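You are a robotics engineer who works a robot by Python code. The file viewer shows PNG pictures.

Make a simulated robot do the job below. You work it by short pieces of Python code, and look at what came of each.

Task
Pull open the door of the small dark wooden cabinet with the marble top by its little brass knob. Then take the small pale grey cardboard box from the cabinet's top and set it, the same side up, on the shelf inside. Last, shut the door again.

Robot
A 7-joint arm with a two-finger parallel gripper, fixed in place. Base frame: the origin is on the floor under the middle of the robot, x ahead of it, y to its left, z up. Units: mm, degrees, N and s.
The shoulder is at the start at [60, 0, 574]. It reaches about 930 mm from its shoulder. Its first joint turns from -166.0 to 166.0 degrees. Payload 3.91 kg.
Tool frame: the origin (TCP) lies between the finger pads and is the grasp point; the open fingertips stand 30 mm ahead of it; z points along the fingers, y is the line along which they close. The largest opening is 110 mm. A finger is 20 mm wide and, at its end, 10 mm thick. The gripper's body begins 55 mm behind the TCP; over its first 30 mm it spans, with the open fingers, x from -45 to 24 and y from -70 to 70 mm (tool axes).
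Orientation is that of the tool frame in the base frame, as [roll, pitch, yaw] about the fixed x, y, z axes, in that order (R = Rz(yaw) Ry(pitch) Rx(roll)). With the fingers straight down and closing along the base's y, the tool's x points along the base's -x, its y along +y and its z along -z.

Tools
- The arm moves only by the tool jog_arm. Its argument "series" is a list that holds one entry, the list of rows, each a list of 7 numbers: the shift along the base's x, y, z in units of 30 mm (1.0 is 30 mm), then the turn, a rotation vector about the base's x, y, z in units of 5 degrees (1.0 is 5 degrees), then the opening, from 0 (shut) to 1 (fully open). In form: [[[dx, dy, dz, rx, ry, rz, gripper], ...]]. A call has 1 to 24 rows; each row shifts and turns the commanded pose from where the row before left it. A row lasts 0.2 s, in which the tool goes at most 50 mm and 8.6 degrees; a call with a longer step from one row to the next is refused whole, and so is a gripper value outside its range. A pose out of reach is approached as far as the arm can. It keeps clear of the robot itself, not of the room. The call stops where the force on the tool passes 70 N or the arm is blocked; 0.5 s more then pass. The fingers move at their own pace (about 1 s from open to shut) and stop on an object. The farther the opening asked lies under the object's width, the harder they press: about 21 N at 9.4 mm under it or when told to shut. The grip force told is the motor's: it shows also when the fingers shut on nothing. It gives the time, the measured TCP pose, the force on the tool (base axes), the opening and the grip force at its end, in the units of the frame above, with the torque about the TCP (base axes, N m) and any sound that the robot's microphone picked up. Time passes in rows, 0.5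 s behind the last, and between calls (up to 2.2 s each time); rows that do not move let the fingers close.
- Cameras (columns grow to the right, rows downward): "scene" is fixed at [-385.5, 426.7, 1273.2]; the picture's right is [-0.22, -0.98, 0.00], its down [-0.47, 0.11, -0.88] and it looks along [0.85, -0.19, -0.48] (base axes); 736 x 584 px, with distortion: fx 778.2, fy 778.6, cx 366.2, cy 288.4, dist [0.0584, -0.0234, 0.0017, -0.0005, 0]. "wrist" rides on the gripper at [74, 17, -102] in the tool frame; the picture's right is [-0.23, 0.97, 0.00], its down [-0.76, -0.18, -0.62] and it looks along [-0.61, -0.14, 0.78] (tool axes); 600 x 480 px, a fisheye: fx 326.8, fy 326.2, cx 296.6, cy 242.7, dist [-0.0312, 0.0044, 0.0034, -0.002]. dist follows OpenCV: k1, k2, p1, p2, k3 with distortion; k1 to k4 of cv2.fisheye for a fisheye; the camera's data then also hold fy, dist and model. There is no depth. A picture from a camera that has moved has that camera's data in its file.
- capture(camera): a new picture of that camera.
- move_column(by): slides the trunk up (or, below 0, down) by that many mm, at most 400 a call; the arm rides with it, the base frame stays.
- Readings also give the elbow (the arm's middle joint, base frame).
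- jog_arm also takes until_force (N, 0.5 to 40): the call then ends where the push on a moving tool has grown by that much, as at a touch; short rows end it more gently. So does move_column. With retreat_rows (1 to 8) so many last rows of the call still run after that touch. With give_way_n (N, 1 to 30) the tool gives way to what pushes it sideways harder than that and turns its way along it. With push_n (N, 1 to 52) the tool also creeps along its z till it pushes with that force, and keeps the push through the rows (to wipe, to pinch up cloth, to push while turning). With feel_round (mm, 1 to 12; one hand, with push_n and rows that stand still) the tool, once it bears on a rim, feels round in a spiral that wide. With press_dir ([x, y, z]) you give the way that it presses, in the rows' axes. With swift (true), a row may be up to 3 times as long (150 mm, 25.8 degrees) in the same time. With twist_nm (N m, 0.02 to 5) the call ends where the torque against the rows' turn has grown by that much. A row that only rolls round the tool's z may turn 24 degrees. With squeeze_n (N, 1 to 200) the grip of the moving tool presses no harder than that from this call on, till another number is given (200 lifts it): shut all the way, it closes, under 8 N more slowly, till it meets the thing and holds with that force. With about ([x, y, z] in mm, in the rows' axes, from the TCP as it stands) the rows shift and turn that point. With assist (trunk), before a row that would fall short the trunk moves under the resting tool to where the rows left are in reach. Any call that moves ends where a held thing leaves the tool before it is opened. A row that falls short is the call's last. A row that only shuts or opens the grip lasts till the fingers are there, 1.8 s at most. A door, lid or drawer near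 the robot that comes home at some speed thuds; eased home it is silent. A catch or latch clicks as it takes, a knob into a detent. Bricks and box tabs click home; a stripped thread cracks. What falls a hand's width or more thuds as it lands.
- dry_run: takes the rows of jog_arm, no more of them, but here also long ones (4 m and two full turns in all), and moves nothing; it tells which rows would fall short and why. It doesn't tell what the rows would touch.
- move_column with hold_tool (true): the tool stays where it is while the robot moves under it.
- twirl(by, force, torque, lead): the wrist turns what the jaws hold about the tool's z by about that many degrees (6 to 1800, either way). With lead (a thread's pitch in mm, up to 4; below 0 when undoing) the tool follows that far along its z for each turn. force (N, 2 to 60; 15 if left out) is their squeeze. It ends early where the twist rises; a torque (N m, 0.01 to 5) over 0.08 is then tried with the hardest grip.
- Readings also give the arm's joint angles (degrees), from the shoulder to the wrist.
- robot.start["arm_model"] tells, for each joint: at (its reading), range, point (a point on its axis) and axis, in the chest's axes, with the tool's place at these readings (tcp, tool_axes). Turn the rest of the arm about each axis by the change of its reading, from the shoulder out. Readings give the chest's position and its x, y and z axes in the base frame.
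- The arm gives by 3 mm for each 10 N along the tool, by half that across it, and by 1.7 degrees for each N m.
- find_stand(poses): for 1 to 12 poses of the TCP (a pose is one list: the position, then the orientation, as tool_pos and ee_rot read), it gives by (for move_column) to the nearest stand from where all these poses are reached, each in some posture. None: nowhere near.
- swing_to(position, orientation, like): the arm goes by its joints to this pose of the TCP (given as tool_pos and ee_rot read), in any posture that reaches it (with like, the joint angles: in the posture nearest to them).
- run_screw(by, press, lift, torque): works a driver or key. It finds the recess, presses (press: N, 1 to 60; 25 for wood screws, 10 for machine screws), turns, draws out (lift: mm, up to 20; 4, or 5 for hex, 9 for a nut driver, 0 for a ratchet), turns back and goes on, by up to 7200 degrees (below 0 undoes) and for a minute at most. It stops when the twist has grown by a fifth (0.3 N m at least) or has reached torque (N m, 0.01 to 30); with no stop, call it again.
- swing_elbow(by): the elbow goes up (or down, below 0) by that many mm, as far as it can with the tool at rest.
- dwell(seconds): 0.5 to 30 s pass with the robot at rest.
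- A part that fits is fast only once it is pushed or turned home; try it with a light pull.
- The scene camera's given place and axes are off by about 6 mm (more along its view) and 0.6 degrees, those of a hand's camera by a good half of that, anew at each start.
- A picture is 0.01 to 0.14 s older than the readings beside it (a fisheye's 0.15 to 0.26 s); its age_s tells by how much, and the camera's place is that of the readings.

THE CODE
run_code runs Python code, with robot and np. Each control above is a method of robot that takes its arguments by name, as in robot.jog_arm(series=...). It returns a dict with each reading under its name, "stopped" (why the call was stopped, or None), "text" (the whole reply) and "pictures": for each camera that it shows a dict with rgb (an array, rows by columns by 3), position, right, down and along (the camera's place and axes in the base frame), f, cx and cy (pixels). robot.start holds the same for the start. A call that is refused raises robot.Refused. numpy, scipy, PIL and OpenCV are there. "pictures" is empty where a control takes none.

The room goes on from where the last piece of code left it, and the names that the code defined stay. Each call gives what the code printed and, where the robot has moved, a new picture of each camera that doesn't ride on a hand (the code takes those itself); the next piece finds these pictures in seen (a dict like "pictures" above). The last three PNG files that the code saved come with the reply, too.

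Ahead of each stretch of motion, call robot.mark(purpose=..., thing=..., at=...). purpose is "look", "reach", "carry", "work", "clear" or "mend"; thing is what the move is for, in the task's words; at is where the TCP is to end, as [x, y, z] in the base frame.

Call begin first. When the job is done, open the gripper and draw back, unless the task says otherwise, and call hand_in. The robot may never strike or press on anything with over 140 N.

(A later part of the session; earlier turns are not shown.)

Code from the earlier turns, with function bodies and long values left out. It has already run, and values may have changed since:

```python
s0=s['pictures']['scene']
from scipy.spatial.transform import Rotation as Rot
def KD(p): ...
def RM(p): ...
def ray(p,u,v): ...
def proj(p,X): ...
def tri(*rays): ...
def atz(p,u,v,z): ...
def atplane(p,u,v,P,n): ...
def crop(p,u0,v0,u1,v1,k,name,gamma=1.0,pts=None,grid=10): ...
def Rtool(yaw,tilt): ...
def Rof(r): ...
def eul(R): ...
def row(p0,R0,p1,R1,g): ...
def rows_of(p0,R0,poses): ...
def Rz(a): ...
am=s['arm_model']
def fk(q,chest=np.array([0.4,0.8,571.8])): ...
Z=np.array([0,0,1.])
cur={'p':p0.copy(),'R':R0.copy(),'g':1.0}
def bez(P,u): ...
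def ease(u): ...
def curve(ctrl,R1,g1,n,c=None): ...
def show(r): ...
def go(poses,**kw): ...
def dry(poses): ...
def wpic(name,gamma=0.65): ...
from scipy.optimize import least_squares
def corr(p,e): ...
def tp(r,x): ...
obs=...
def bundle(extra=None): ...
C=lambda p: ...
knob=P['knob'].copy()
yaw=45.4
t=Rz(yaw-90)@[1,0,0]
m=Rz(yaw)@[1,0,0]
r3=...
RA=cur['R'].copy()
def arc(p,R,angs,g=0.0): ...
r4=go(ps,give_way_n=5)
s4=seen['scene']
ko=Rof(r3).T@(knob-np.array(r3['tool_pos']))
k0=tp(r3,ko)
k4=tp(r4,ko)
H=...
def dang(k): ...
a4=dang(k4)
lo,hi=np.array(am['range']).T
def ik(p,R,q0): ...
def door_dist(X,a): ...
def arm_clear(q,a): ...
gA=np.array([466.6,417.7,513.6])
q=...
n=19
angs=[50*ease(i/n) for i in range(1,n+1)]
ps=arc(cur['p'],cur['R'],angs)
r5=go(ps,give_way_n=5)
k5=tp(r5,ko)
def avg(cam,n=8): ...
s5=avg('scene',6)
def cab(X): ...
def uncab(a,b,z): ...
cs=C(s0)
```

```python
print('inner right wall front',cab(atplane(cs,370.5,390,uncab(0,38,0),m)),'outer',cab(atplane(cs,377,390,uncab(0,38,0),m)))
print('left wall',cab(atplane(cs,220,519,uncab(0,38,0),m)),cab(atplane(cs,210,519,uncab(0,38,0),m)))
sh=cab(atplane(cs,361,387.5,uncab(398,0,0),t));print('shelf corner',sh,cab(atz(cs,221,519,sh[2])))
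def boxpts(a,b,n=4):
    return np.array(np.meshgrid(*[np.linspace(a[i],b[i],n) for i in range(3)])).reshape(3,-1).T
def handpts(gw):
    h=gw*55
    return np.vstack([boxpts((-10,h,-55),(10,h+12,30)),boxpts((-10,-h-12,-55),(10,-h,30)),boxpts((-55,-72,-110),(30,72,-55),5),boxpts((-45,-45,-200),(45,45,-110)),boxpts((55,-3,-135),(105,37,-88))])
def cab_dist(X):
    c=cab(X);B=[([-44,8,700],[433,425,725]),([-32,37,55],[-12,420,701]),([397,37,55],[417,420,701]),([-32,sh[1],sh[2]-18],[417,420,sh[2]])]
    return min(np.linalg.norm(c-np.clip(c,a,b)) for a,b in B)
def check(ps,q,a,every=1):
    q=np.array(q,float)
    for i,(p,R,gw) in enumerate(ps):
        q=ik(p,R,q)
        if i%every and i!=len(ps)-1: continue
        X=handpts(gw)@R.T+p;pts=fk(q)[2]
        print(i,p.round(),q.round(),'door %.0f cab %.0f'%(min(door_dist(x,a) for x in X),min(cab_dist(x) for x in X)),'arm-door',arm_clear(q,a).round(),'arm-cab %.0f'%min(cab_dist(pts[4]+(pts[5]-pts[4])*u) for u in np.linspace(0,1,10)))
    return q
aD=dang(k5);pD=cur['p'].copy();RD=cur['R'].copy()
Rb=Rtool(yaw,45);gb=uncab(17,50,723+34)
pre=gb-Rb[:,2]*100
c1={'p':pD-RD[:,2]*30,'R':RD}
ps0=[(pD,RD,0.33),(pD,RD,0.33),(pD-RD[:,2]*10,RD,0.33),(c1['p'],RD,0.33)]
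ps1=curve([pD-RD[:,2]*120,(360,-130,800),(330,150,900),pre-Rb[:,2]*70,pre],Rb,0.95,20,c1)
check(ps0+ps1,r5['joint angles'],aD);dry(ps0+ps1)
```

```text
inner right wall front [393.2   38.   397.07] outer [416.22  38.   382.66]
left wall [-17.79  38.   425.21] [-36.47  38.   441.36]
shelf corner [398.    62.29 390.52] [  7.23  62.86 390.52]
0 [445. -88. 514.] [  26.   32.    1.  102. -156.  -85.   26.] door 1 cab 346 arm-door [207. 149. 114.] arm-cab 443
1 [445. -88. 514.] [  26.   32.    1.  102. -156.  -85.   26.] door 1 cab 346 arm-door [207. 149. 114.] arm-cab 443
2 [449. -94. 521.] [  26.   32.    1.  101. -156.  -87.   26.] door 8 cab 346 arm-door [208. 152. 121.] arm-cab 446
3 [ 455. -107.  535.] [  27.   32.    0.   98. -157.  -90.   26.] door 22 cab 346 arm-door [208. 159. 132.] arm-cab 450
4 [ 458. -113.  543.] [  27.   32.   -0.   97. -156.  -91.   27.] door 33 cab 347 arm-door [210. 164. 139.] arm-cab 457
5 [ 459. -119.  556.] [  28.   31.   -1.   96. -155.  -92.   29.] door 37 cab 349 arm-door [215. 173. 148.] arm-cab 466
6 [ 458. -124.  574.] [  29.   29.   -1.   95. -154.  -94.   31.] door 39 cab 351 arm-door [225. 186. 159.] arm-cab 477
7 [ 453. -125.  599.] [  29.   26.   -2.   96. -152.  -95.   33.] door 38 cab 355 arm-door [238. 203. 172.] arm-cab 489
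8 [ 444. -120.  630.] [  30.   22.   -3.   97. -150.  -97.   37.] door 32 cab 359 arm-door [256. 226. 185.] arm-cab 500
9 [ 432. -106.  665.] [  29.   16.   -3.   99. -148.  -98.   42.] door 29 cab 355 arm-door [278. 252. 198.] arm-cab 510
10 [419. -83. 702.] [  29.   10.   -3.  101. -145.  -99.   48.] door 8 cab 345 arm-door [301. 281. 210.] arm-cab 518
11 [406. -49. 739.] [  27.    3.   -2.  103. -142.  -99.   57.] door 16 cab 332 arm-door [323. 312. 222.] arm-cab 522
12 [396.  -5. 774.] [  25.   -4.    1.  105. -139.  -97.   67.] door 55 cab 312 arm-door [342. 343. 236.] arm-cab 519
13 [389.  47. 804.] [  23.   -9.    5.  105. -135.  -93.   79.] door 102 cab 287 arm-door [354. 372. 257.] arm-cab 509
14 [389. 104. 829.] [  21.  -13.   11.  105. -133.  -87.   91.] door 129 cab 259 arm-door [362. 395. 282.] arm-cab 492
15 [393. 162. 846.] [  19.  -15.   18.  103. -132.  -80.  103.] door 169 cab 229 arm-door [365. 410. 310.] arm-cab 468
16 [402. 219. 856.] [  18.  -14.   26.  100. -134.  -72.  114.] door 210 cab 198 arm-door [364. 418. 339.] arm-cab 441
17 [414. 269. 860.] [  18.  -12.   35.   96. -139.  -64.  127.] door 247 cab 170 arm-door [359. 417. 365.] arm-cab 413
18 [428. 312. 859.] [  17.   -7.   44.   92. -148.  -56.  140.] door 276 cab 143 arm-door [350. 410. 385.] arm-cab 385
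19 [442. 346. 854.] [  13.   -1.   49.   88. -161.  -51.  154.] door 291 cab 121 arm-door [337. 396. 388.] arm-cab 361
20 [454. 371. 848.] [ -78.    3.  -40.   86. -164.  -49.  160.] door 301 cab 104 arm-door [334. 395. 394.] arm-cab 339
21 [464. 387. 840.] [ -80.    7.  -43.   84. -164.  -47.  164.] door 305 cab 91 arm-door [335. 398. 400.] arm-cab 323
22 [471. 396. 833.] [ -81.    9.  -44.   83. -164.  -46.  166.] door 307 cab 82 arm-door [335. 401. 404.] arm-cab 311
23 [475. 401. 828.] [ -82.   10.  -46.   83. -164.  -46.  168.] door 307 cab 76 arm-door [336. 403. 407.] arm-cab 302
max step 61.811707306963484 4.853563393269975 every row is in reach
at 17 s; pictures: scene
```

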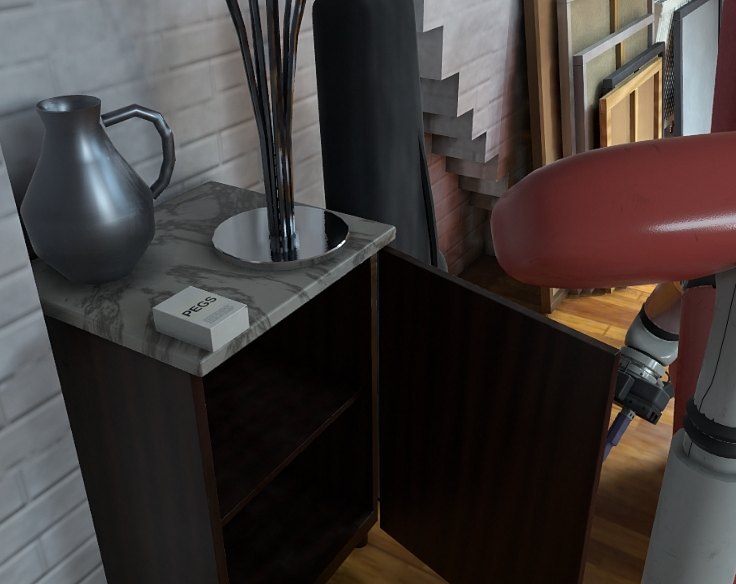

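```python
AX=[np.array(a)/np.linalg.norm(a) for a in am['axis']];PT=[np.array(p) for p in am['point']]
KK=[np.array([[0,-a[2],a[1]],[a[2],0,-a[0]],[-a[1],a[0],0]]) for a in AX]
def fk(q,chest=np.array([0.9,0.8,572.8])):
    R=np.eye(3);T=np.zeros(3);pts=[]
    for i in range(7):
        p=PT[i];pts.append(R@p+T+chest);an=np.radians(q[i]-am['at'][i])
        Ri=np.eye(3)+np.sin(an)*KK[i]+(1-np.cos(an))*KK[i]@KK[i]
        T=T+R@(p-Ri@p);R=R@Ri
    return R@np.array(am['tcp'])+T+chest,R@np.array(am['tool_axes']).T,pts
TM=np.array([t,m,Z]).T;K0=knob*[1,1,0]
def sdbox(c,a,b):
    d=np.maximum(np.array(a)-c,c-np.array(b));return np.linalg.norm(np.maximum(d,0),axis=1)+np.minimum(d.max(1),0)
def sd_door(X,a): return sdbox(((X-H)@Rz(-a).T+H-K0)@TM,[-35,15,55],[416,38,695])
CB=[([-44,8,700],[433,425,725]),([-36,37,55],[-12,420,701]),([393,37,55],[417,420,701]),([-32,62,372],[417,420,390.5])]
def sd_cab(X): 
    c=(X-K0)@TM;return np.min([sdbox(c,a,b) for a,b in CB],0)
def optpath(qa,qa2,qb2,qb,a,gw,N=25,marg=45):
    HP=handpts(gw);us=np.linspace(0,1,N)
    def ctrl(x): return [qa,qa2]+list(x.reshape(-1,7))+[qb2,qb]
    def f(x):
        Q=np.array([bez(ctrl(x),u) for u in us]);F=[fk(q) for q in Q]
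        Pp=np.array([z[0] for z in F]);res=list(np.diff(Q,axis=0).ravel()*1.0)+list(np.diff(Pp,axis=0).ravel()*0.5)
        res+=list(np.diff(np.array([z[1] for z in F]),axis=0).ravel()*80)
        for u,q,(p,R,pts) in zip(us,Q,F):
            X=HP@R.T+p;A=np.array([pts[4]+(pts[5]-pts[4])*v for v in np.linspace(0,1,8)])
            mg=min(marg,20+200*min(u,1-u))
            res+=[3*max(0,mg-sd_door(X,a).min()),3*max(0,mg-sd_cab(X).min()),3*max(0,105-sd_door(A,a).min()),3*max(0,105-sd_cab(A).min()),10*max(0,q[3]-138)]
        return np.array(res)
    x0=np.array([qa2+(qb2-qa2)*u for u in (.25,.5,.75)]);x0[:,1]-=25;x0[:,3]+=15
    o=least_squares(f,x0.ravel(),max_nfev=60);print('cost',o.cost)
    return ctrl(o.x)
def sample(ct,n,gf):
    us=np.linspace(0,1,200);F=[fk(bez(ct,u)) for u in us]
    d=[0]+[np.hypot(np.linalg.norm(F[i+1][0]-F[i][0]),5*np.degrees(Rot.from_matrix(F[i+1][1]@F[i][1].T).magnitude())) for i in range(199)]
    d=np.cumsum(d);d/=d[-1]
    w=np.minimum(1,np.minimum(np.arange(1,n+1),np.arange(n,0,-1))/3.2);e=np.cumsum(w)/w.sum()
    out=[]
    for x in e:
        p,R,_=fk(bez(ct,np.interp(x,d,us)));out.append((p,Rot.from_matrix(R).as_matrix(),gf(x)))
    return out
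q5=np.array(r5['joint angles'])
qa=ik(c1['p'],RD,q5);qa2=ik(pD-RD[:,2]*90,RD,qa)
qb=ik(pre,Rb,np.array([-43,0,0,85,0,45,0.]));qb2=ik(pre-m*70,Rb,qb);print(qb,qb2)
ct=optpath(qa,qa2,qb2,qb,aD,0.5)
ps1=sample(ct,24,lambda x:float(np.interp(x,[.45,.85],[.33,.95])));ps1[-1]=(pre,Rb,.95)
check(ps1,qa,aD)
print([(round(np.degrees(np.arctan2(R[1,2],R[0,2]))),round(-np.degrees(np.arcsin(R[2,2]))),round(np.degrees(np.arcsin(R[2,1])))) for p,R,_ in ps1])
```

```text
[-42.89   7.5    0.76  83.4    1.69  44.21  -2.53] [-42.73  -3.39   0.43  95.88   2.37  42.64  -3.31]
cost 6226.54299866323
0 [ 462. -112.  545.] [  27.   32.    0.   96. -156.  -91.   27.] door 30 cab 344 arm-door [209. 164. 140.] arm-cab 454
1 [ 474. -117.  565.] [  28.   31.    0.   93. -154.  -93.   28.] door 39 cab 338 arm-door [214. 174. 152.] arm-cab 461
2 [ 490. -119.  593.] [  29.   29.    0.   91. -150.  -93.   30.] door 48 cab 332 arm-door [223. 190. 169.] arm-cab 470
3 [ 505. -119.  624.] [  30.   27.    0.   89. -145.  -93.   32.] door 54 cab 328 arm-door [233. 207. 184.] arm-cab 479
4 [ 518. -116.  655.] [  31.   25.    0.   88. -141.  -92.   34.] door 57 cab 325 arm-door [245. 223. 198.] arm-cab 487
5 [ 530. -109.  686.] [  31.   22.    1.   88. -137.  -90.   37.] door 56 cab 311 arm-door [257. 240. 210.] arm-cab 493
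6 [540. -98. 716.] [  30.   18.    1.   89. -132.  -86.   39.] door 52 cab 295 arm-door [271. 256. 220.] arm-cab 497
7 [548. -83. 744.] [  30.   15.    1.   91. -128.  -82.   42.] door 48 cab 280 arm-door [284. 271. 227.] arm-cab 498
8 [554. -61. 768.] [  28.   11.    2.   94. -124.  -76.   44.] door 54 cab 264 arm-door [298. 285. 228.] arm-cab 494
9 [559. -33. 787.] [  27.    6.    3.   98. -119.  -70.   46.] door 57 cab 248 arm-door [312. 298. 222.] arm-cab 484
10 [560.   1. 799.] [  25.    3.    5.  102. -114.  -62.   47.] door 66 cab 231 arm-door [324. 310. 208.] arm-cab 468
11 [558.  39. 805.] [  22.   -1.    8.  107. -108.  -54.   47.] door 67 cab 211 arm-door [334. 321. 194.] arm-cab 446
12 [553.  80. 807.] [  19.   -4.   11.  112. -101.  -47.   45.] door 45 cab 186 arm-door [343. 330. 185.] arm-cab 423
13 [547. 121. 807.] [ 16.  -7.  15. 116. -93. -39.  43.] door 45 cab 161 arm-door [349. 341. 182.] arm-cab 399
14 [538. 161. 806.] [ 13.  -8.  19. 119. -84. -30.  40.] door 69 cab 136 arm-door [353. 352. 193.] arm-cab 376
15 [530. 200. 807.] [ 11. -10.  25. 120. -75. -21.  38.] door 101 cab 114 arm-door [355. 363. 220.] arm-cab 354
16 [522. 235. 809.] [  8.  -9.  29. 118. -72. -10.  44.] door 143 cab 94 arm-door [355. 374. 257.] arm-cab 335
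17 [514. 265. 809.] [-27.  -7.   5. 114. -43.   5.  18.] door 183 cab 80 arm-door [347. 371. 294.] arm-cab 321
18 [505. 293. 810.] [-32.  -5.   4. 109. -31.  15.  13.] door 214 cab 71 arm-door [343. 377. 327.] arm-cab 314
19 [494. 319. 812.] [-34.  -3.   5. 104. -21.  23.   8.] door 234 cab 67 arm-door [339. 382. 356.] arm-cab 310
20 [482. 346. 816.] [-36.  -0.   6.  98. -12.  31.   4.] door 260 cab 69 arm-door [334. 386. 375.] arm-cab 310
21 [472. 371. 822.] [-36.   3.   7.  92.  -5.  38.   1.] door 286 cab 74 arm-door [329. 387. 385.] arm-cab 310
22 [470. 390. 827.] [-36.   5.   8.  86.  -1.  43.  -1.] door 301 cab 77 arm-door [324. 382. 388.] arm-cab 308
23 [475. 401. 828.] [-36.   8.   8.  83.  -0.  44.  -1.] door 307 cab 76 arm-door [320. 377. 387.] arm-cab 302
[(117, 45, -1), (113, 45, -3), (105, 45, -6), (96, 45, -10), (88, 44, -15), (79, 43, -19), (71, 41, -23), (63, 38, -27), (57, 35, -30), (51, 31, -33), (47, 27, -35), (44, 24, -36), (41, 21, -36), (39, 18, -36), (36, 16, -35), (33, 15, -33), (30, 17, -29), (27, 21, -24), (27, 26, -19), (30, 32, -14), (34, 38, -9), (40, 42, -4), (44, 44, -1), (45, 45, 0)]
at 17 s; pictures: none, as the robot has not moved
```

```python
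def optpath(qa,qa2,qb2,qb,a,gw,N=25,marg=45,wr=60,x0=None):
    HP=handpts(gw);us=np.linspace(0,1,N)
    def ctrl(x): return [qa,qa2]+list(x.reshape(-1,7))+[qb2,qb]
    def f(x):
        Q=np.array([bez(ctrl(x),u) for u in us]);F=[fk(q) for q in Q]
        Pp=np.array([z[0] for z in F]);res=list(np.diff(Q,axis=0).ravel()*1.0)+list(np.diff(Pp,axis=0).ravel()*0.5)
        res+=list(np.diff(np.array([z[1] for z in F]),axis=0).ravel()*130)+list(np.diff(Pp,2,axis=0).ravel()*0.7)
        for u,q,(p,R,pts) in zip(us,Q,F):
            X=HP@R.T+p;A=np.array([pts[4]+(pts[5]-pts[4])*v for v in np.linspace(0,1,8)])
            mg=min(marg,20+200*min(u,1-u))
            res+=[3*max(0,mg-sd_door(X,a).min()),3*max(0,mg-sd_cab(X).min()),3*max(0,105-sd_door(A,a).min()),3*max(0,105-sd_cab(A).min()),10*max(0,q[3]-139),wr*R[2,1]]
        return np.array(res)
    if x0 is None:
        x0=np.array([qa2+(qb2-qa2)*u for u in (.25,.5,.75)]);x0[:,1]-=35;x0[:,3]+=40
    o=least_squares(f,x0.ravel(),max_nfev=60);print('cost',o.cost)
    return ctrl(o.x)
def angs_of(ps): print([(round(np.degrees(np.arctan2(R[1,2],R[0,2]))),round(-np.degrees(np.arcsin(R[2,2]))),round(np.degrees(np.arcsin(R[2,1])))) for p,R,_ in ps])
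ct=optpath(qa,qa2,qb2,qb,aD,0.5)
ps1=sample(ct,24,lambda x:float(np.interp(x,[.5,.85],[.33,.95])));ps1[-1]=(pre,Rb,.95)
check(ps1,qa,aD);angs_of(ps1)
```

```text
cost 9012.99829986794
0 [ 462. -112.  545.] [  27.   32.    0.   95. -156.  -92.   27.] door 29 cab 343 arm-door [207. 162. 140.] arm-cab 453
1 [ 476. -116.  565.] [  28.   33.    0.   92. -154.  -95.   30.] door 38 cab 335 arm-door [206. 169. 151.] arm-cab 456
2 [ 493. -119.  595.] [  28.   33.    0.   87. -150. -100.   34.] door 48 cab 325 arm-door [207. 179. 166.] arm-cab 462
3 [ 507. -120.  629.] [  29.   32.   -0.   83. -146. -103.   40.] door 54 cab 319 arm-door [210. 191. 181.] arm-cab 469
4 [ 518. -117.  665.] [  29.   31.   -0.   79. -142. -105.   46.] door 55 cab 315 arm-door [216. 204. 196.] arm-cab 476
5 [ 526. -109.  700.] [  29.   29.   -0.   78. -138. -106.   53.] door 50 cab 313 arm-door [226. 218. 209.] arm-cab 481
6 [532. -94. 732.] [  28.   26.   -0.   78. -134. -105.   59.] door 46 cab 299 arm-door [239. 234. 222.] arm-cab 483
7 [535. -71. 758.] [  27.   22.   -0.   80. -130. -101.   65.] door 47 cab 281 arm-door [254. 249. 231.] arm-cab 480
8 [538. -42. 778.] [  25.   17.    0.   83. -127.  -96.   70.] door 57 cab 262 arm-door [271. 264. 234.] arm-cab 473
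9 [538.  -9. 790.] [  23.   13.    1.   88. -123.  -89.   74.] door 69 cab 242 arm-door [288. 277. 231.] arm-cab 462
10 [536.  27. 797.] [  21.    8.    3.   94. -120.  -82.   76.] door 64 cab 221 arm-door [304. 289. 221.] arm-cab 449
11 [533.  64. 798.] [  19.    4.    5.  100. -115.  -74.   78.] door 48 cab 200 arm-door [318. 300. 203.] arm-cab 432
12 [526. 102. 795.] [  16.    1.    7.  106. -110.  -66.   78.] door 42 cab 178 arm-door [329. 310. 186.] arm-cab 414
13 [518. 141. 790.] [  14.   -2.   10.  112. -104.  -59.   77.] door 50 cab 157 arm-door [338. 320. 173.] arm-cab 395
14 [509. 179. 783.] [ 11.  -5.  13. 117. -97. -50.  74.] door 76 cab 136 arm-door [344. 330. 170.] arm-cab 375
15 [499. 217. 776.] [  8.  -7.  17. 121. -88. -41.  71.] door 116 cab 117 arm-door [349. 341. 182.] arm-cab 356
16 [490. 255. 772.] [  5.  -8.  22. 123. -78. -31.  66.] door 142 cab 98 arm-door [351. 353. 211.] arm-cab 336
17 [485. 290. 772.] [  3.  -8.  29. 122. -67. -19.  61.] door 178 cab 78 arm-door [351. 365. 253.] arm-cab 316
18 [482. 321. 777.] [ -4.  -6.  31. 117. -72.  -4.  70.] door 214 cab 57 arm-door [347. 373. 301.] arm-cab 298
19 [479. 347. 785.] [-18.  -2.  23. 110. -27.  11.  27.] door 245 cab 47 arm-door [340. 378. 345.] arm-cab 288
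20 [473. 368. 797.] [-19.   0.  25. 101. -17.  24.  17.] door 271 cab 51 arm-door [333. 383. 372.] arm-cab 290
21 [467. 383. 812.] [-19.   3.  27.  93.  -9.  35.   8.] door 291 cab 64 arm-door [327. 383. 382.] arm-cab 299
22 [468. 393. 825.] [-19.   6.  28.  87.  -5.  42.   3.] door 303 cab 75 arm-door [320. 376. 383.] arm-cab 306
23 [475. 401. 828.] [-19.   8.  28.  83.  -6.  44.   3.] door 307 cab 76 arm-door [314. 367. 379.] arm-cab 302
[(118, 45, 0), (115, 43, 0), (111, 42, -1), (106, 40, -1), (101, 38, -1), (96, 37, -1), (91, 36, -2), (85, 35, -2), (80, 34, -2), (75, 32, -3), (70, 30, -3), (66, 27, -3), (62, 25, -3), (59, 22, -3), (56, 20, -3), (53, 18, -3), (48, 17, -3), (43, 18, -3), (38, 21, -3), (35, 28, -3), (36, 35, -2), (40, 41, -1), (44, 44, 0), (45, 45, 0)]
at 17 s; pictures: none, as the robot has not moved
```

```python
yw=[118,115.5,110.5,104.5,98,91.5,85,78,71,64.5,58,52,46.5,41.5,37.5,34.5,33.5,35,37.5,40,42,44,45,45.4]
tl=[45,44,42.5,41,39,37,35,33,31,28.5,26,23.5,21,19,17.5,17,17.5,19.5,23.5,29,35,40.5,44,45]
ps2=[(p+np.array([0,0,8*np.sin(np.pi*min(1,max(0,(i-4)/18)))]),Rtool(a,b),gw) for i,((p,_,gw),a,b) in enumerate(zip(ps1,yw,tl))]
check(ps2,qa,aD)
sub=[ps0[-1]]+ps2[1:14:2]+ps2[14:]
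for a in (120,-120):
    dry(sub+[(pre,Rb@Rz(a/2),.95),(pre,Rb@Rz(a),.95)])
a=np.array(rows_of(c1['p'],RD,ps2));print(np.linalg.norm(a[:,:3],axis=1)*30,np.linalg.norm(a[:,3:6],axis=1)*5)
```

```text
0 [ 462. -112.  545.] [  27.   32.    0.   96. -156.  -92.   27.] door 29 cab 343 arm-door [208. 163. 140.] arm-cab 452
1 [ 476. -116.  565.] [  27.   32.   -0.   92. -154.  -95.   30.] door 39 cab 335 arm-door [207. 169. 151.] arm-cab 455
2 [ 493. -119.  595.] [  28.   32.   -0.   87. -151.  -99.   35.] door 47 cab 324 arm-door [208. 180. 166.] arm-cab 461
3 [ 507. -120.  629.] [  29.   31.   -1.   84. -146. -102.   42.] door 53 cab 319 arm-door [214. 193. 182.] arm-cab 470
4 [ 518. -117.  665.] [  29.   29.   -1.   81. -141. -103.   49.] door 54 cab 317 arm-door [223. 208. 197.] arm-cab 481
5 [ 526. -109.  701.] [  29.   27.   -1.   80. -135. -103.   56.] door 49 cab 314 arm-door [234. 225. 212.] arm-cab 490
6 [532. -94. 735.] [  29.   23.   -1.   81. -130. -101.   63.] door 47 cab 299 arm-door [249. 242. 224.] arm-cab 494
7 [535. -71. 762.] [  28.   19.   -1.   85. -126.  -96.   70.] door 50 cab 282 arm-door [268. 259. 231.] arm-cab 493
8 [538. -42. 783.] [  26.   13.   -1.   90. -122.  -90.   75.] door 64 cab 265 arm-door [287. 276. 232.] arm-cab 487
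9 [538.  -9. 796.] [  24.    8.    0.   95. -118.  -81.   79.] door 71 cab 246 arm-door [306. 292. 224.] arm-cab 478
10 [536.  27. 804.] [  21.    3.    2.  102. -113.  -72.   82.] door 53 cab 227 arm-door [323. 308. 208.] arm-cab 464
11 [533.  64. 805.] [  19.   -2.    5.  109. -108.  -61.   83.] door 49 cab 208 arm-door [337. 324. 192.] arm-cab 446
12 [526. 102. 803.] [  16.   -6.    9.  115. -101.  -51.   83.] door 53 cab 189 arm-door [348. 339. 182.] arm-cab 425
13 [518. 141. 798.] [ 13. -10.  13. 120. -93. -40.  81.] door 87 cab 165 arm-door [355. 354. 183.] arm-cab 402
14 [509. 179. 791.] [ 10. -12.  19. 123. -83. -29.  76.] door 106 cab 140 arm-door [359. 365. 198.] arm-cab 379
15 [499. 217. 784.] [ 10. -13.  26. 125. -70. -21.  69.] door 131 cab 116 arm-door [361. 376. 225.] arm-cab 356
16 [490. 255. 779.] [ 12. -12.  35. 124. -59. -15.  62.] door 161 cab 94 arm-door [360. 383. 255.] arm-cab 334
17 [485. 290. 778.] [  9. -10.  38. 121. -61.  -9.  64.] door 190 cab 74 arm-door [355. 382. 282.] arm-cab 315
18 [482. 321. 782.] [  31.  -11.   60.  116. -101.  -12.  107.] door 217 cab 60 arm-door [357. 396. 308.] arm-cab 300
19 [479. 347. 789.] [  52.  -19.   75.  109. -113.  -26.  124.] door 242 cab 55 arm-door [365. 423. 336.] arm-cab 293
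20 [473. 368. 800.] [  60.  -24.   79.  101. -120.  -38.  134.] door 267 cab 58 arm-door [368. 442. 367.] arm-cab 293
21 [467. 383. 814.] [  66.  -27.   82.   93. -124.  -49.  140.] door 289 cab 68 arm-door [367. 452. 396.] arm-cab 301
22 [468. 393. 825.] [  72.  -29.   85.   87. -126.  -56.  144.] door 302 cab 76 arm-door [365. 456. 414.] arm-cab 306
23 [475. 401. 828.] [  76.  -30.   88.   83. -126.  -58.  145.] door 307 cab 76 arm-door [362. 455. 420.] arm-cab 302
max step 77.98389592304763 60.00000000000003 would fall short: row 19, 20 (row 19: joint 7 at its end (1 is at the shoulder); short by 1.0 mm and 22.0 degrees; another posture of the arm reaches the last pose; with assist the robot looks for a place from which the rows are in reach)
max step 77.98389592304763 60.00000000000003 every row is in reach
[13.   24.08 35.16 37.36 37.26 38.1  37.08 36.05 35.58 35.81 36.54 37.54 38.58 39.48 40.07 40.07 38.91 35.96 31.64 27.02 23.95 21.49 14.57 11.3 ] [0.86 2.69 5.22 6.18 6.8  6.8  6.8  7.28 7.28 6.96 6.96 6.5  6.04 5.38 4.27 3.04 1.12 2.5  4.72 6.04 6.32 5.85 3.64 1.08]
at 17 s; pictures: scene
```

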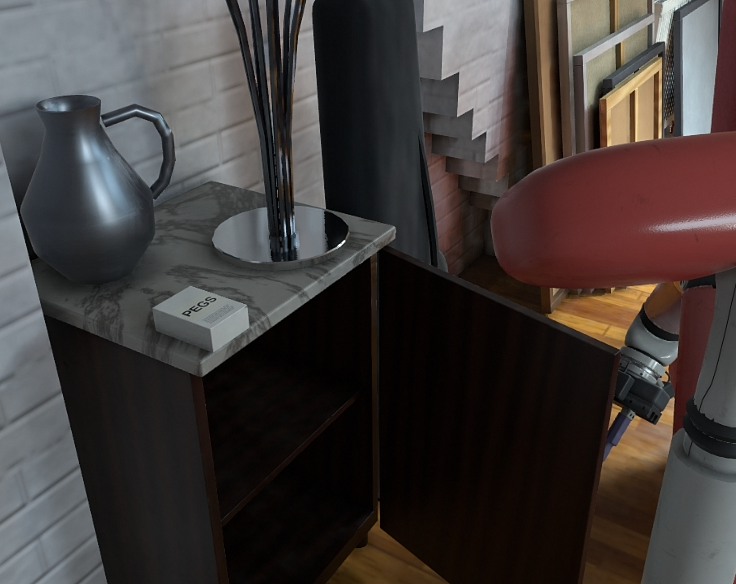

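```python
def probe(ps,label=''):
    sub=[ps0[-1]]+ps[1:8:2]+ps[8:]
    p,R,gw=ps[-1]
    out=[]
    for a in (170,-170):
        rows=rows_of(cur['p'],cur['R'],sub+[(p,R@Rz(a/2),gw),(p,R@Rz(a),gw)])
        out.append(robot.dry_run(series=[rows])['text'][:140])
    print(label,out)
probe(ps1,'opt level')
def variant(ymin,tmin):
    w=np.exp(-((np.arange(24)-16.5)/4.0)**2);w[-3:]*=[.7,.3,0]
    return [(p,Rtool(a-(33.5-ymin)*k,b-(17-tmin)*k),gw) for (p,_,gw),a,b,k in zip(ps2,yw,tl,w)]
for ym,tm in ((45,17),(25,17),(33.5,8),(28,8)):
    v=variant(ym,tm);probe(v,(ym,tm))
    q=qa
    for p,R,_ in v:q=ik(p,R,q)
    print(q)
```

```text
opt level ['every row is in reach', 'every row is in reach']
(45, 17) ['would fall short: row 22, 23 (row 22: joint 7 at its end (1 is at the shoulder); short by 0.0 mm and 47.0 degrees; another posture of the ar', 'every row is in reach']
[ -90.82   12.21  -57.49   83.39 -158.51  -46.21  164.01]
(25, 17) ['every row is in reach', 'every row is in reach']
[ -4.05  10.25  46.9   83.4  -12.58  44.87   7.29]
(33.5, 8) ['every row is in reach', 'every row is in reach']
[  76.42  -33.42   84.     83.39 -120.28  -61.62  142.09]
(28, 8) ['every row is in reach', 'every row is in reach']
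[ -3.65  10.32  47.4   83.4  -12.81  44.89   7.44]
at 17 s; pictures: scene
```

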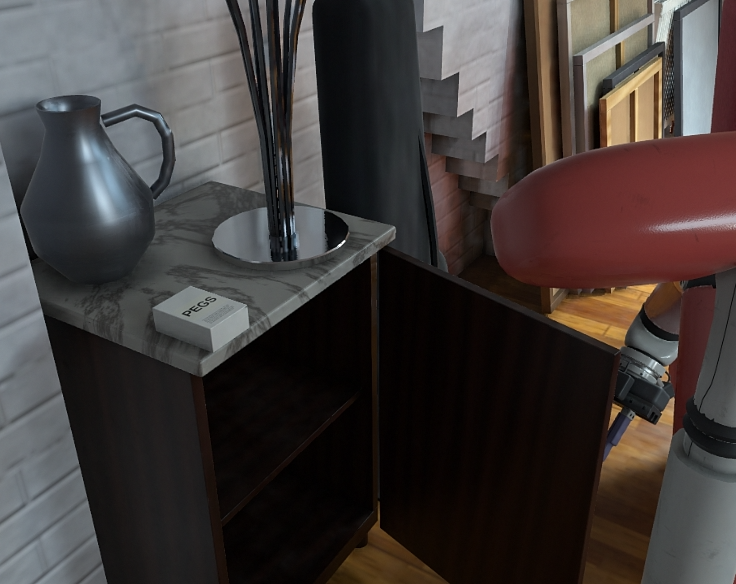

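```python
v=variant(26,15);probe(v)
cl=[sd_door(handpts(gw)@R.T+p,aD).min() for p,R,gw in v];print(np.round(cl))
assert min(cl[2:])>35
robot.mark(purpose='clear',thing='little brass knob',at=[float(x) for x in c1['p']])
r=go(ps0)
w6=robot.capture(camera='wrist')['pictures']['wrist']
assert not r['stopped'] and r['width']>30
robot.mark(purpose='reach',thing='small pale grey cardboard box',at=[float(x) for x in gb])
r7=go(v)
w7=wpic('w7.png',0.8)
```

```text
['every row is in reach', 'every row is in reach']
[ 29.  39.  47.  53.  54.  49.  47.  50.  64.  71.  52.  48.  55.  93. 108. 135. 167. 197. 223. 246. 269. 289. 302. 307.]
clock: 19.6
tool_pos: [453.8, -106.7, 534.2]
ee_rot: [179.7, 44.9, -61.3]
ft_force: [-0.6, -0.4, -0.1]
moment: [-0.01, -0.01, 0.02]
width: 36.7
grasp_force: 0.1
joint angles: [26.7, 31.5, 0.0, 98.3, -156.5, -89.7, 25.8]
elbow: [262.2, -102.7, 875.0]
joints allow a turn about the tool's z of: [180.0, -200.0]
trunk travel left (down, up): [-129.0, 61.0]
chest position: [0.2, -0.4, 572.7]
chest axes: [[1.0, 0.0, -0.0023], [0.0, 1.0, 0.0002], [0.0023, -0.0002, 1.0]]
clock: 25.7
tool_pos: [473.6, 402.3, 827.5]
ee_rot: [180.0, 45.1, -134.7]
ft_force: [0.3, -1.0, -0.7]
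moment: [-0.01, -0.02, -0.02]
width: 104.6
grasp_force: 0.1
joint angles: [-12.2, 8.3, 36.4, 84.1, -8.0, 44.0, 4.4]
elbow: [139.9, 39.2, 940.1]
joints allow a turn about the tool's z of: [170.0, -210.0]
trunk travel left (down, up): [-129.0, 61.0]
chest position: [1.1, 1.9, 573.7]
chest axes: [[1.0, 0.0, -0.0012], [0.0, 1.0, -0.0024], [0.0012, 0.0024, 1.0]]
at 26 s; pictures: scene, w7.png
```

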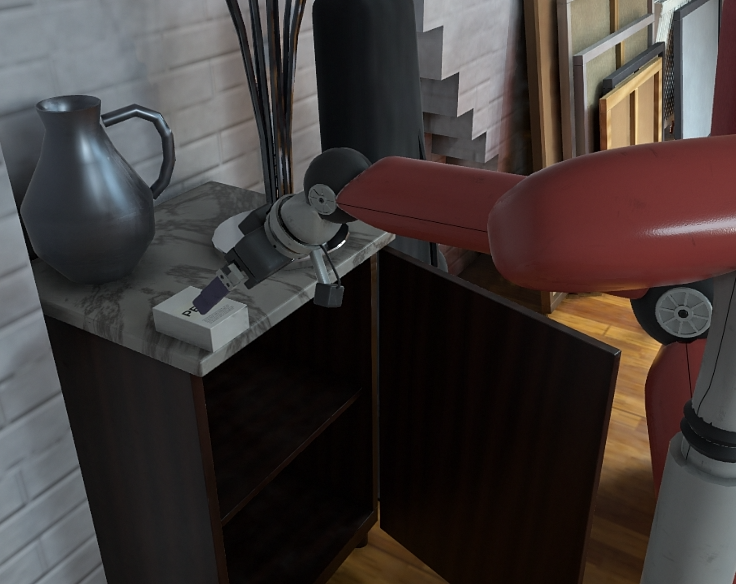

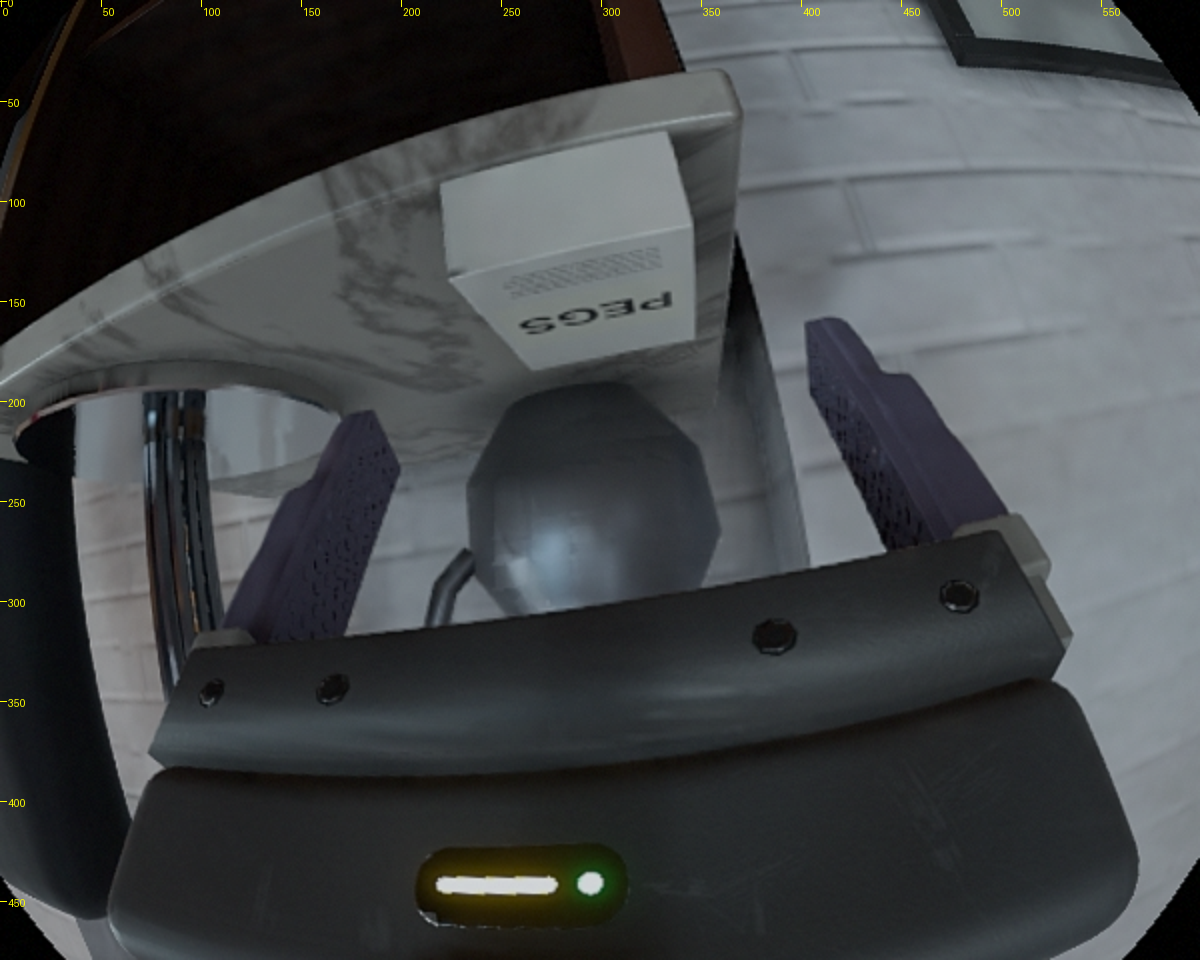

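```python
s7=seen['scene']
obs['mLb'].append((w7,364,33))
obs['bFLb']=[(s0,212.5,352),(w7,333,65)]
obs['bFRb']=[(s0,248.7,327.5),(w7,219.7,91.7)]
obs['bFLt']=[(s0,210,328.5),(w7,346,111)]
obs['bFRt']=[(s0,247,304.7),(w7,223.5,138.5)]
obs['bBLt']=[(s0,152,307.5),(w7,347.3,169)]
obs['bBRt']=[(s0,190,285.2),(w7,265.5,184.8)]
E,P=bundle(lambda P:[(P['bFLb'][2]-P['bFRb'][2])/.5]+[(P['bFLt'][2]-P[n][2])/.5 for n in('bFRt','bBLt','bBRt')]+list((P['bFLb']-P['bFLt'])[:2]/.5)+list((P['bFRb']-P['bFRt'])[:2]/.5))
for n in P: print(n,cab(P[n]))
cs=C(s0)
print('shelf corner',cab(atplane(cs,361,387.5,uncab(396,0,0),t)), cab(tri(ray(cs,361,387.5),ray(C(w7),43,25))[0]))
```

```text
cost 34.39433594753016 scene [-4.4  -0.06  9.76  0.11 -0.72  0.3 ] wrist [ 0.2  -1.5  -4.95 -0.05  0.03 -0.22]
knob [478.33 428.47 500.07] [1.55 1.42 1.07]
pTL [506.4  421.23 630.07] [1.5  1.36 1.08]
pTR [740.85 187.62 630.52] [3.07 1.6  1.15]
mLb [454.07 467.55 702.27] [1.13 1.2  0.98]
mRb [794.45 131.42 702.24] [5.1  1.98 1.24]
mRt [791.52 131.97 726.07] [5.13 1.97 1.61]
dBR [782.57 153.04  56.19] [6.23 2.27 7.54]
bFLb [471.38 449.64 725.94] [1.29 1.32 1.21]
bFRb [521.36 399.95 725.85] [1.7  1.19 1.25]
bFLt [471.3  449.59 759.92] [1.29 1.32 0.99]
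bFRt [521.36 399.9  759.88] [1.7  1.19 1.04]
bBLt [543.13 520.83 760.04] [1.73 1.72 1.04]
bBRt [593.88 471.34 759.87] [2.25 1.64 1.06]
knob [  0.     0.94 500.07]
pTL [ 25.08  15.5  630.07]
pTR [356.04  13.78 630.52]
mLb [-44.7   11.74 702.27]
mRb [433.67  11.4  702.24]
mRt [431.2    9.73 726.07]
dBR [410.03  18.46  56.19]
bFLb [-19.8   11.13 725.94]
bFRb [ 50.68  10.85 725.85]
bFLt [-19.82  11.04 759.92]
bFRt [ 50.71  10.81 759.88]
bBLt [-18.7  112.2  760.04]
bBRt [ 52.18 112.6  759.87]
shelf corner [396.    61.31 393.58] [357.22  39.15 424.76]
at 26 s; pictures: none, as the robot has not moved
```

```python
Rb=Rtool(45.2,45);gb=uncab(16.6,50,760)
robot.mark(purpose='reach',thing='small pale grey cardboard box',at=[float(x) for x in gb])
r=go(curve([gb],Rb,0.88,7))
assert not r['stopped'] and np.linalg.norm(r['ft_force'])<4
r8=go([(gb,Rb,0.0)],squeeze_n=15)
w8=wpic('w8.png',0.8)
```

```text
clock: 27.5
tool_pos: [523.2, 450.5, 761.5]
ee_rot: [179.9, 45.0, -134.8]
ft_force: [0.5, -0.1, 0.0]
moment: [-0.01, -0.01, 0.01]
width: 96.5
grasp_force: 0.1
joint angles: [-20.2, 20.2, 32.7, 80.0, -19.2, 38.2, 11.8]
elbow: [204.5, 71.7, 914.4]
joints allow a turn about the tool's z of: [210.0, -210.0]
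trunk travel left (down, up): [-129.0, 61.0]
chest position: [1.4, 2.1, 573.7]
chest axes: [[1.0, 0.0, -0.0017], [0.0, 1.0, -0.0028], [0.0017, 0.0028, 1.0]]
clock: 29.4
tool_pos: [523.6, 450.9, 761.0]
ee_rot: [179.9, 44.7, -134.8]
ft_force: [0.0, 0.5, -0.5]
mean force: [0.02, -0.12, 0.17]
moment: [0.03, -0.01, 0.03]
width: 69.9
grasp_force: 12.5
joint angles: [-20.3, 20.5, 32.7, 79.7, -19.2, 38.6, 11.7]
elbow: [205.4, 75.2, 913.0]
joints allow a turn about the tool's z of: [210.0, -210.0]
trunk travel left (down, up): [-129.0, 61.0]
chest position: [1.5, 2.2, 573.7]
chest axes: [[1.0, 0.0, -0.0019], [0.0, 1.0, -0.0029], [0.0019, 0.0029, 1.0]]
at 29 s; pictures: scene, w8.png
```

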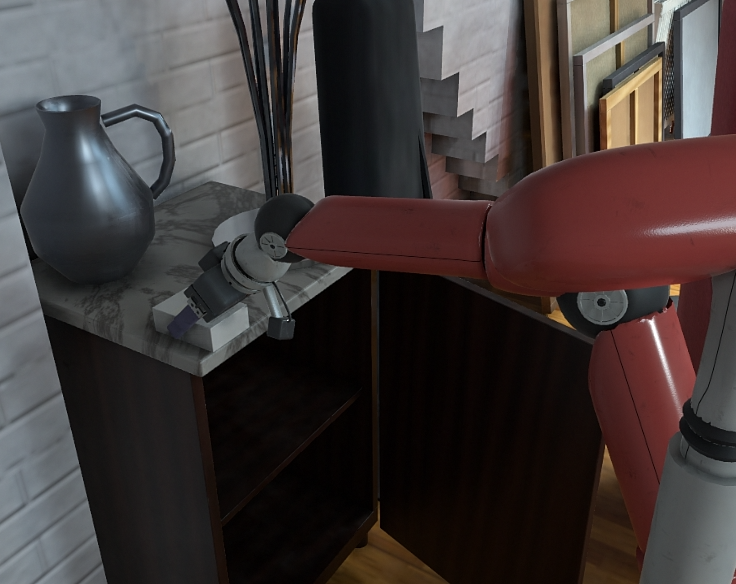

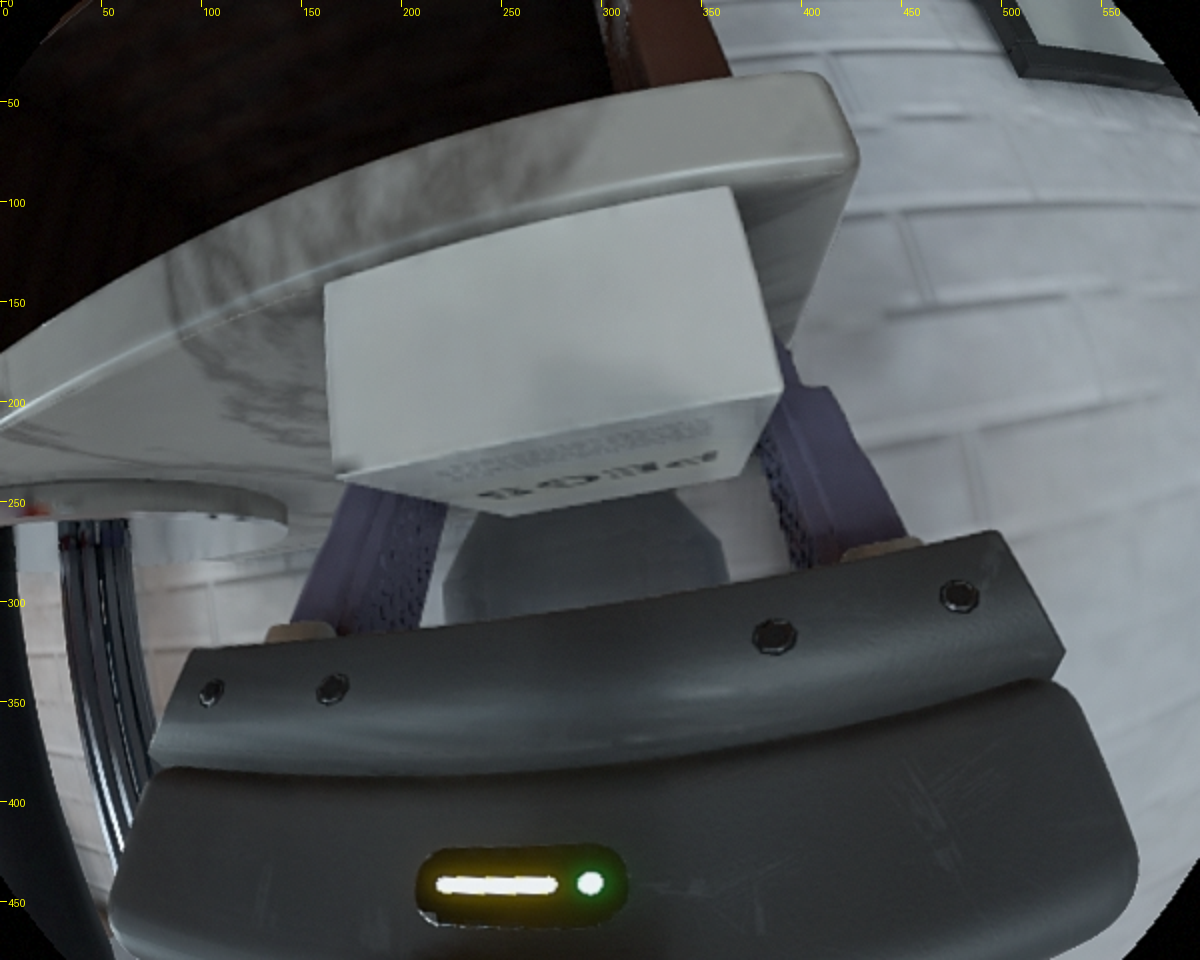

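```python
from scipy.interpolate import CubicSpline
def spline(way,n,R,gw,ramp=3.2):
    W=np.array([cur['p']]+list(way));d=np.concatenate([[0],np.cumsum(np.linalg.norm(np.diff(W,axis=0),axis=1))])
    f=CubicSpline(d/d[-1],W,bc_type='natural')
    w=np.minimum(1,np.minimum(np.arange(1,n+1),np.arange(n,0,-1))/ramp);e=np.cumsum(w)/w.sum()
    return [(f(x),R,gw) for x in e]
Rp=Rb
psA=spline([uncab(17,42,778),uncab(24,0,795),uncab(45,-70,775),uncab(75,-97,705),uncab(110,-80,615),uncab(135,-20,535)],18,Rp,0.0)
cB={'p':psA[-1][0],'R':Rp}
psB=curve([uncab(145,40,480),uncab(150,135,480),uncab(150,142,442)],Rp,0.0,10,cB)
check(psA+psB,r8['joint angles'],aD)
BP=boxpts((-36,-39,-35),(36,62,-1),6)@TM.T
print('box clear',[round(sd_cab(BP+p).min()) for p,_,_ in psA+psB])
dry(psA+psB[1::2])
```

```text
0 [523. 450. 768.] [-20.  20.  33.  79. -19.  39.  12.] door 299 cab 15 arm-door [280. 317. 346.] arm-cab 216
1 [517. 443. 782.] [-19.  19.  33.  79. -18.  41.  11.] door 301 cab 29 arm-door [284. 322. 350.] arm-cab 232
2 [504. 425. 793.] [-16.  15.  35.  82. -14.  41.   8.] door 297 cab 39 arm-door [293. 336. 356.] arm-cab 253
3 [488. 400. 795.] [-12.  10.  35.  87.  -9.  39.   4.] door 286 cab 42 arm-door [307. 354. 363.] arm-cab 271
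4 [474. 376. 791.] [-9.  5. 35. 93. -2. 38. -1.] door 272 cab 51 arm-door [320. 368. 367.] arm-cab 286
5 [463. 354. 781.] [-7.  1. 34. 99.  5. 35. -8.] door 255 cab 59 arm-door [331. 375. 362.] arm-cab 295
6 [458. 335. 764.] [ -6.  -1.  32. 104.  11.  33. -14.] door 236 cab 64 arm-door [337. 375. 343.] arm-cab 296
7 [457. 321. 741.] [ -5.  -2.  30. 109.  16.  30. -20.] door 217 cab 70 arm-door [339. 370. 319.] arm-cab 292
8 [461. 310. 715.] [ -5.  -2.  29. 113.  20.  26. -25.] door 200 cab 76 arm-door [338. 359. 295.] arm-cab 283
9 [467. 301. 689.] [ -4.  -0.  28. 116.  24.  22. -31.] door 183 cab 81 arm-door [335. 346. 272.] arm-cab 273
10 [476. 296. 664.] [ -4.   2.  29. 118.  28.  18. -37.] door 169 cab 90 arm-door [328. 329. 252.] arm-cab 262
11 [487. 293. 639.] [ -2.   5.  30. 119.  31.  15. -42.] door 159 cab 97 arm-door [318. 311. 235.] arm-cab 250
12 [499. 294. 616.] [ -0.   9.  32. 119.  33.  11. -45.] door 153 cab 88 arm-door [305. 290. 221.] arm-cab 236
13 [514. 297. 594.] [ -0.  14.  32. 119.  33.   8. -47.] door 149 cab 81 arm-door [289. 269. 212.] arm-cab 221
14 [529. 303. 573.] [ -1.  18.  32. 117.  32.   5. -48.] door 146 cab 78 arm-door [272. 250. 205.] arm-cab 206
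15 [544. 311. 554.] [ -3.  22.  31. 115.  31.   3. -48.] door 145 cab 80 arm-door [256. 235. 199.] arm-cab 190
16 [555. 316. 541.] [ -4.  25.  30. 113.  31.   2. -49.] door 144 cab 81 arm-door [245. 226. 195.] arm-cab 179
17 [560. 319. 535.] [ -5.  26.  29. 112.  30.   1. -49.] door 144 cab 81 arm-door [239. 221. 193.] arm-cab 174
18 [568. 325. 527.] [ -6.  28.  28. 111.  30.   1. -49.] door 145 cab 80 arm-door [232. 216. 192.] arm-cab 166
19 [581. 335. 515.] [ -9.  31.  26. 108.  30.   1. -49.] door 147 cab 79 arm-door [223. 210. 191.] arm-cab 152
20 [599. 349. 503.] [-12.  34.  23. 103.  30.   1. -49.] door 150 cab 81 arm-door [215. 206. 192.] arm-cab 135
21 [618. 365. 492.] [-16.  38.  19.  98.  30.   3. -48.] door 154 cab 70 arm-door [209. 205. 195.] arm-cab 117
22 [639. 383. 482.] [-20.  42.  15.  92.  30.   5. -47.] door 159 cab 58 arm-door [207. 206. 200.] arm-cab 103
23 [656. 398. 473.] [-23.  45.  12.  86.  30.   7. -46.] door 163 cab 54 arm-door [208. 209. 205.] arm-cab 94
24 [670. 411. 464.] [-25.  48.  10.  82.  30.   8. -44.] door 167 cab 46 arm-door [209. 212. 209.] arm-cab 90
25 [679. 418. 456.] [-26.  50.   9.  79.  30.   9. -44.] door 169 cab 37 arm-door [209. 213. 211.] arm-cab 90
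26 [683. 422. 448.] [-26.  52.   9.  77.  30.   9. -44.] door 170 cab 29 arm-door [209. 212. 212.] arm-cab 92
27 [684. 424. 442.] [-26.  53.   9.  77.  30.   9. -44.] door 171 cab 23 arm-door [208. 211. 211.] arm-cab 96
box clear [8, 22, 33, 35, 31, 23, 26, 36, 42, 45, 56, 71, 89, 103, 104, 106, 109, 111, 102, 90, 78, 66, 57, 48, 39, 30, 22, 16]
max step 53.64018970571006 8.60454392249028e-15 every row is in reach
at 29 s; pictures: scene
```

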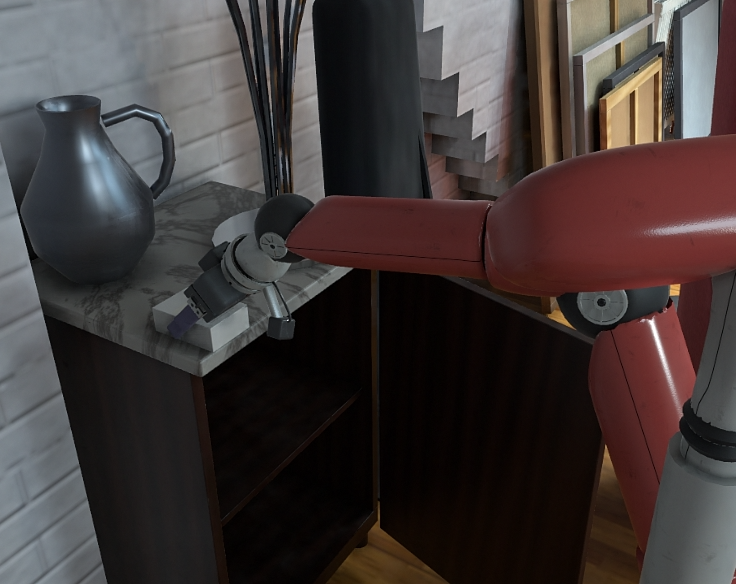

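```python
robot.mark(purpose='carry',thing='small pale grey cardboard box',at=[float(x) for x in uncab(150,142,428)])
r9=go(psA)
w9=avg('wrist',4);crop(w9,0,0,600,480,2,'w9.png',0.5,grid=50,pts=proj(C(w9),[uncab(a,61.3,393.6) for a in (-15,50,120,200,300,396)]))
```

```text
clock: 33.4
tool_pos: [557.9, 320.1, 536.0]
ee_rot: [179.9, 44.9, -134.6]
ft_force: [0.4, -0.5, -1.1]
moment: [-0.01, 0.02, 0.03]
width: 69.9
grasp_force: 12.0
joint angles: [-4.5, 25.6, 29.6, 112.8, 31.9, 1.4, -50.2]
elbow: [249.4, 34.6, 895.6]
joints allow a turn about the tool's z of: [270.0, -230.0]
trunk travel left (down, up): [-129.0, 61.0]
chest position: [2.3, 1.1, 573.7]
chest axes: [[1.0, 0.0, -0.0024], [0.0, 1.0, -0.0022], [0.0024, 0.0022, 1.0]]
at 33 s; pictures: scene, w9.png
```

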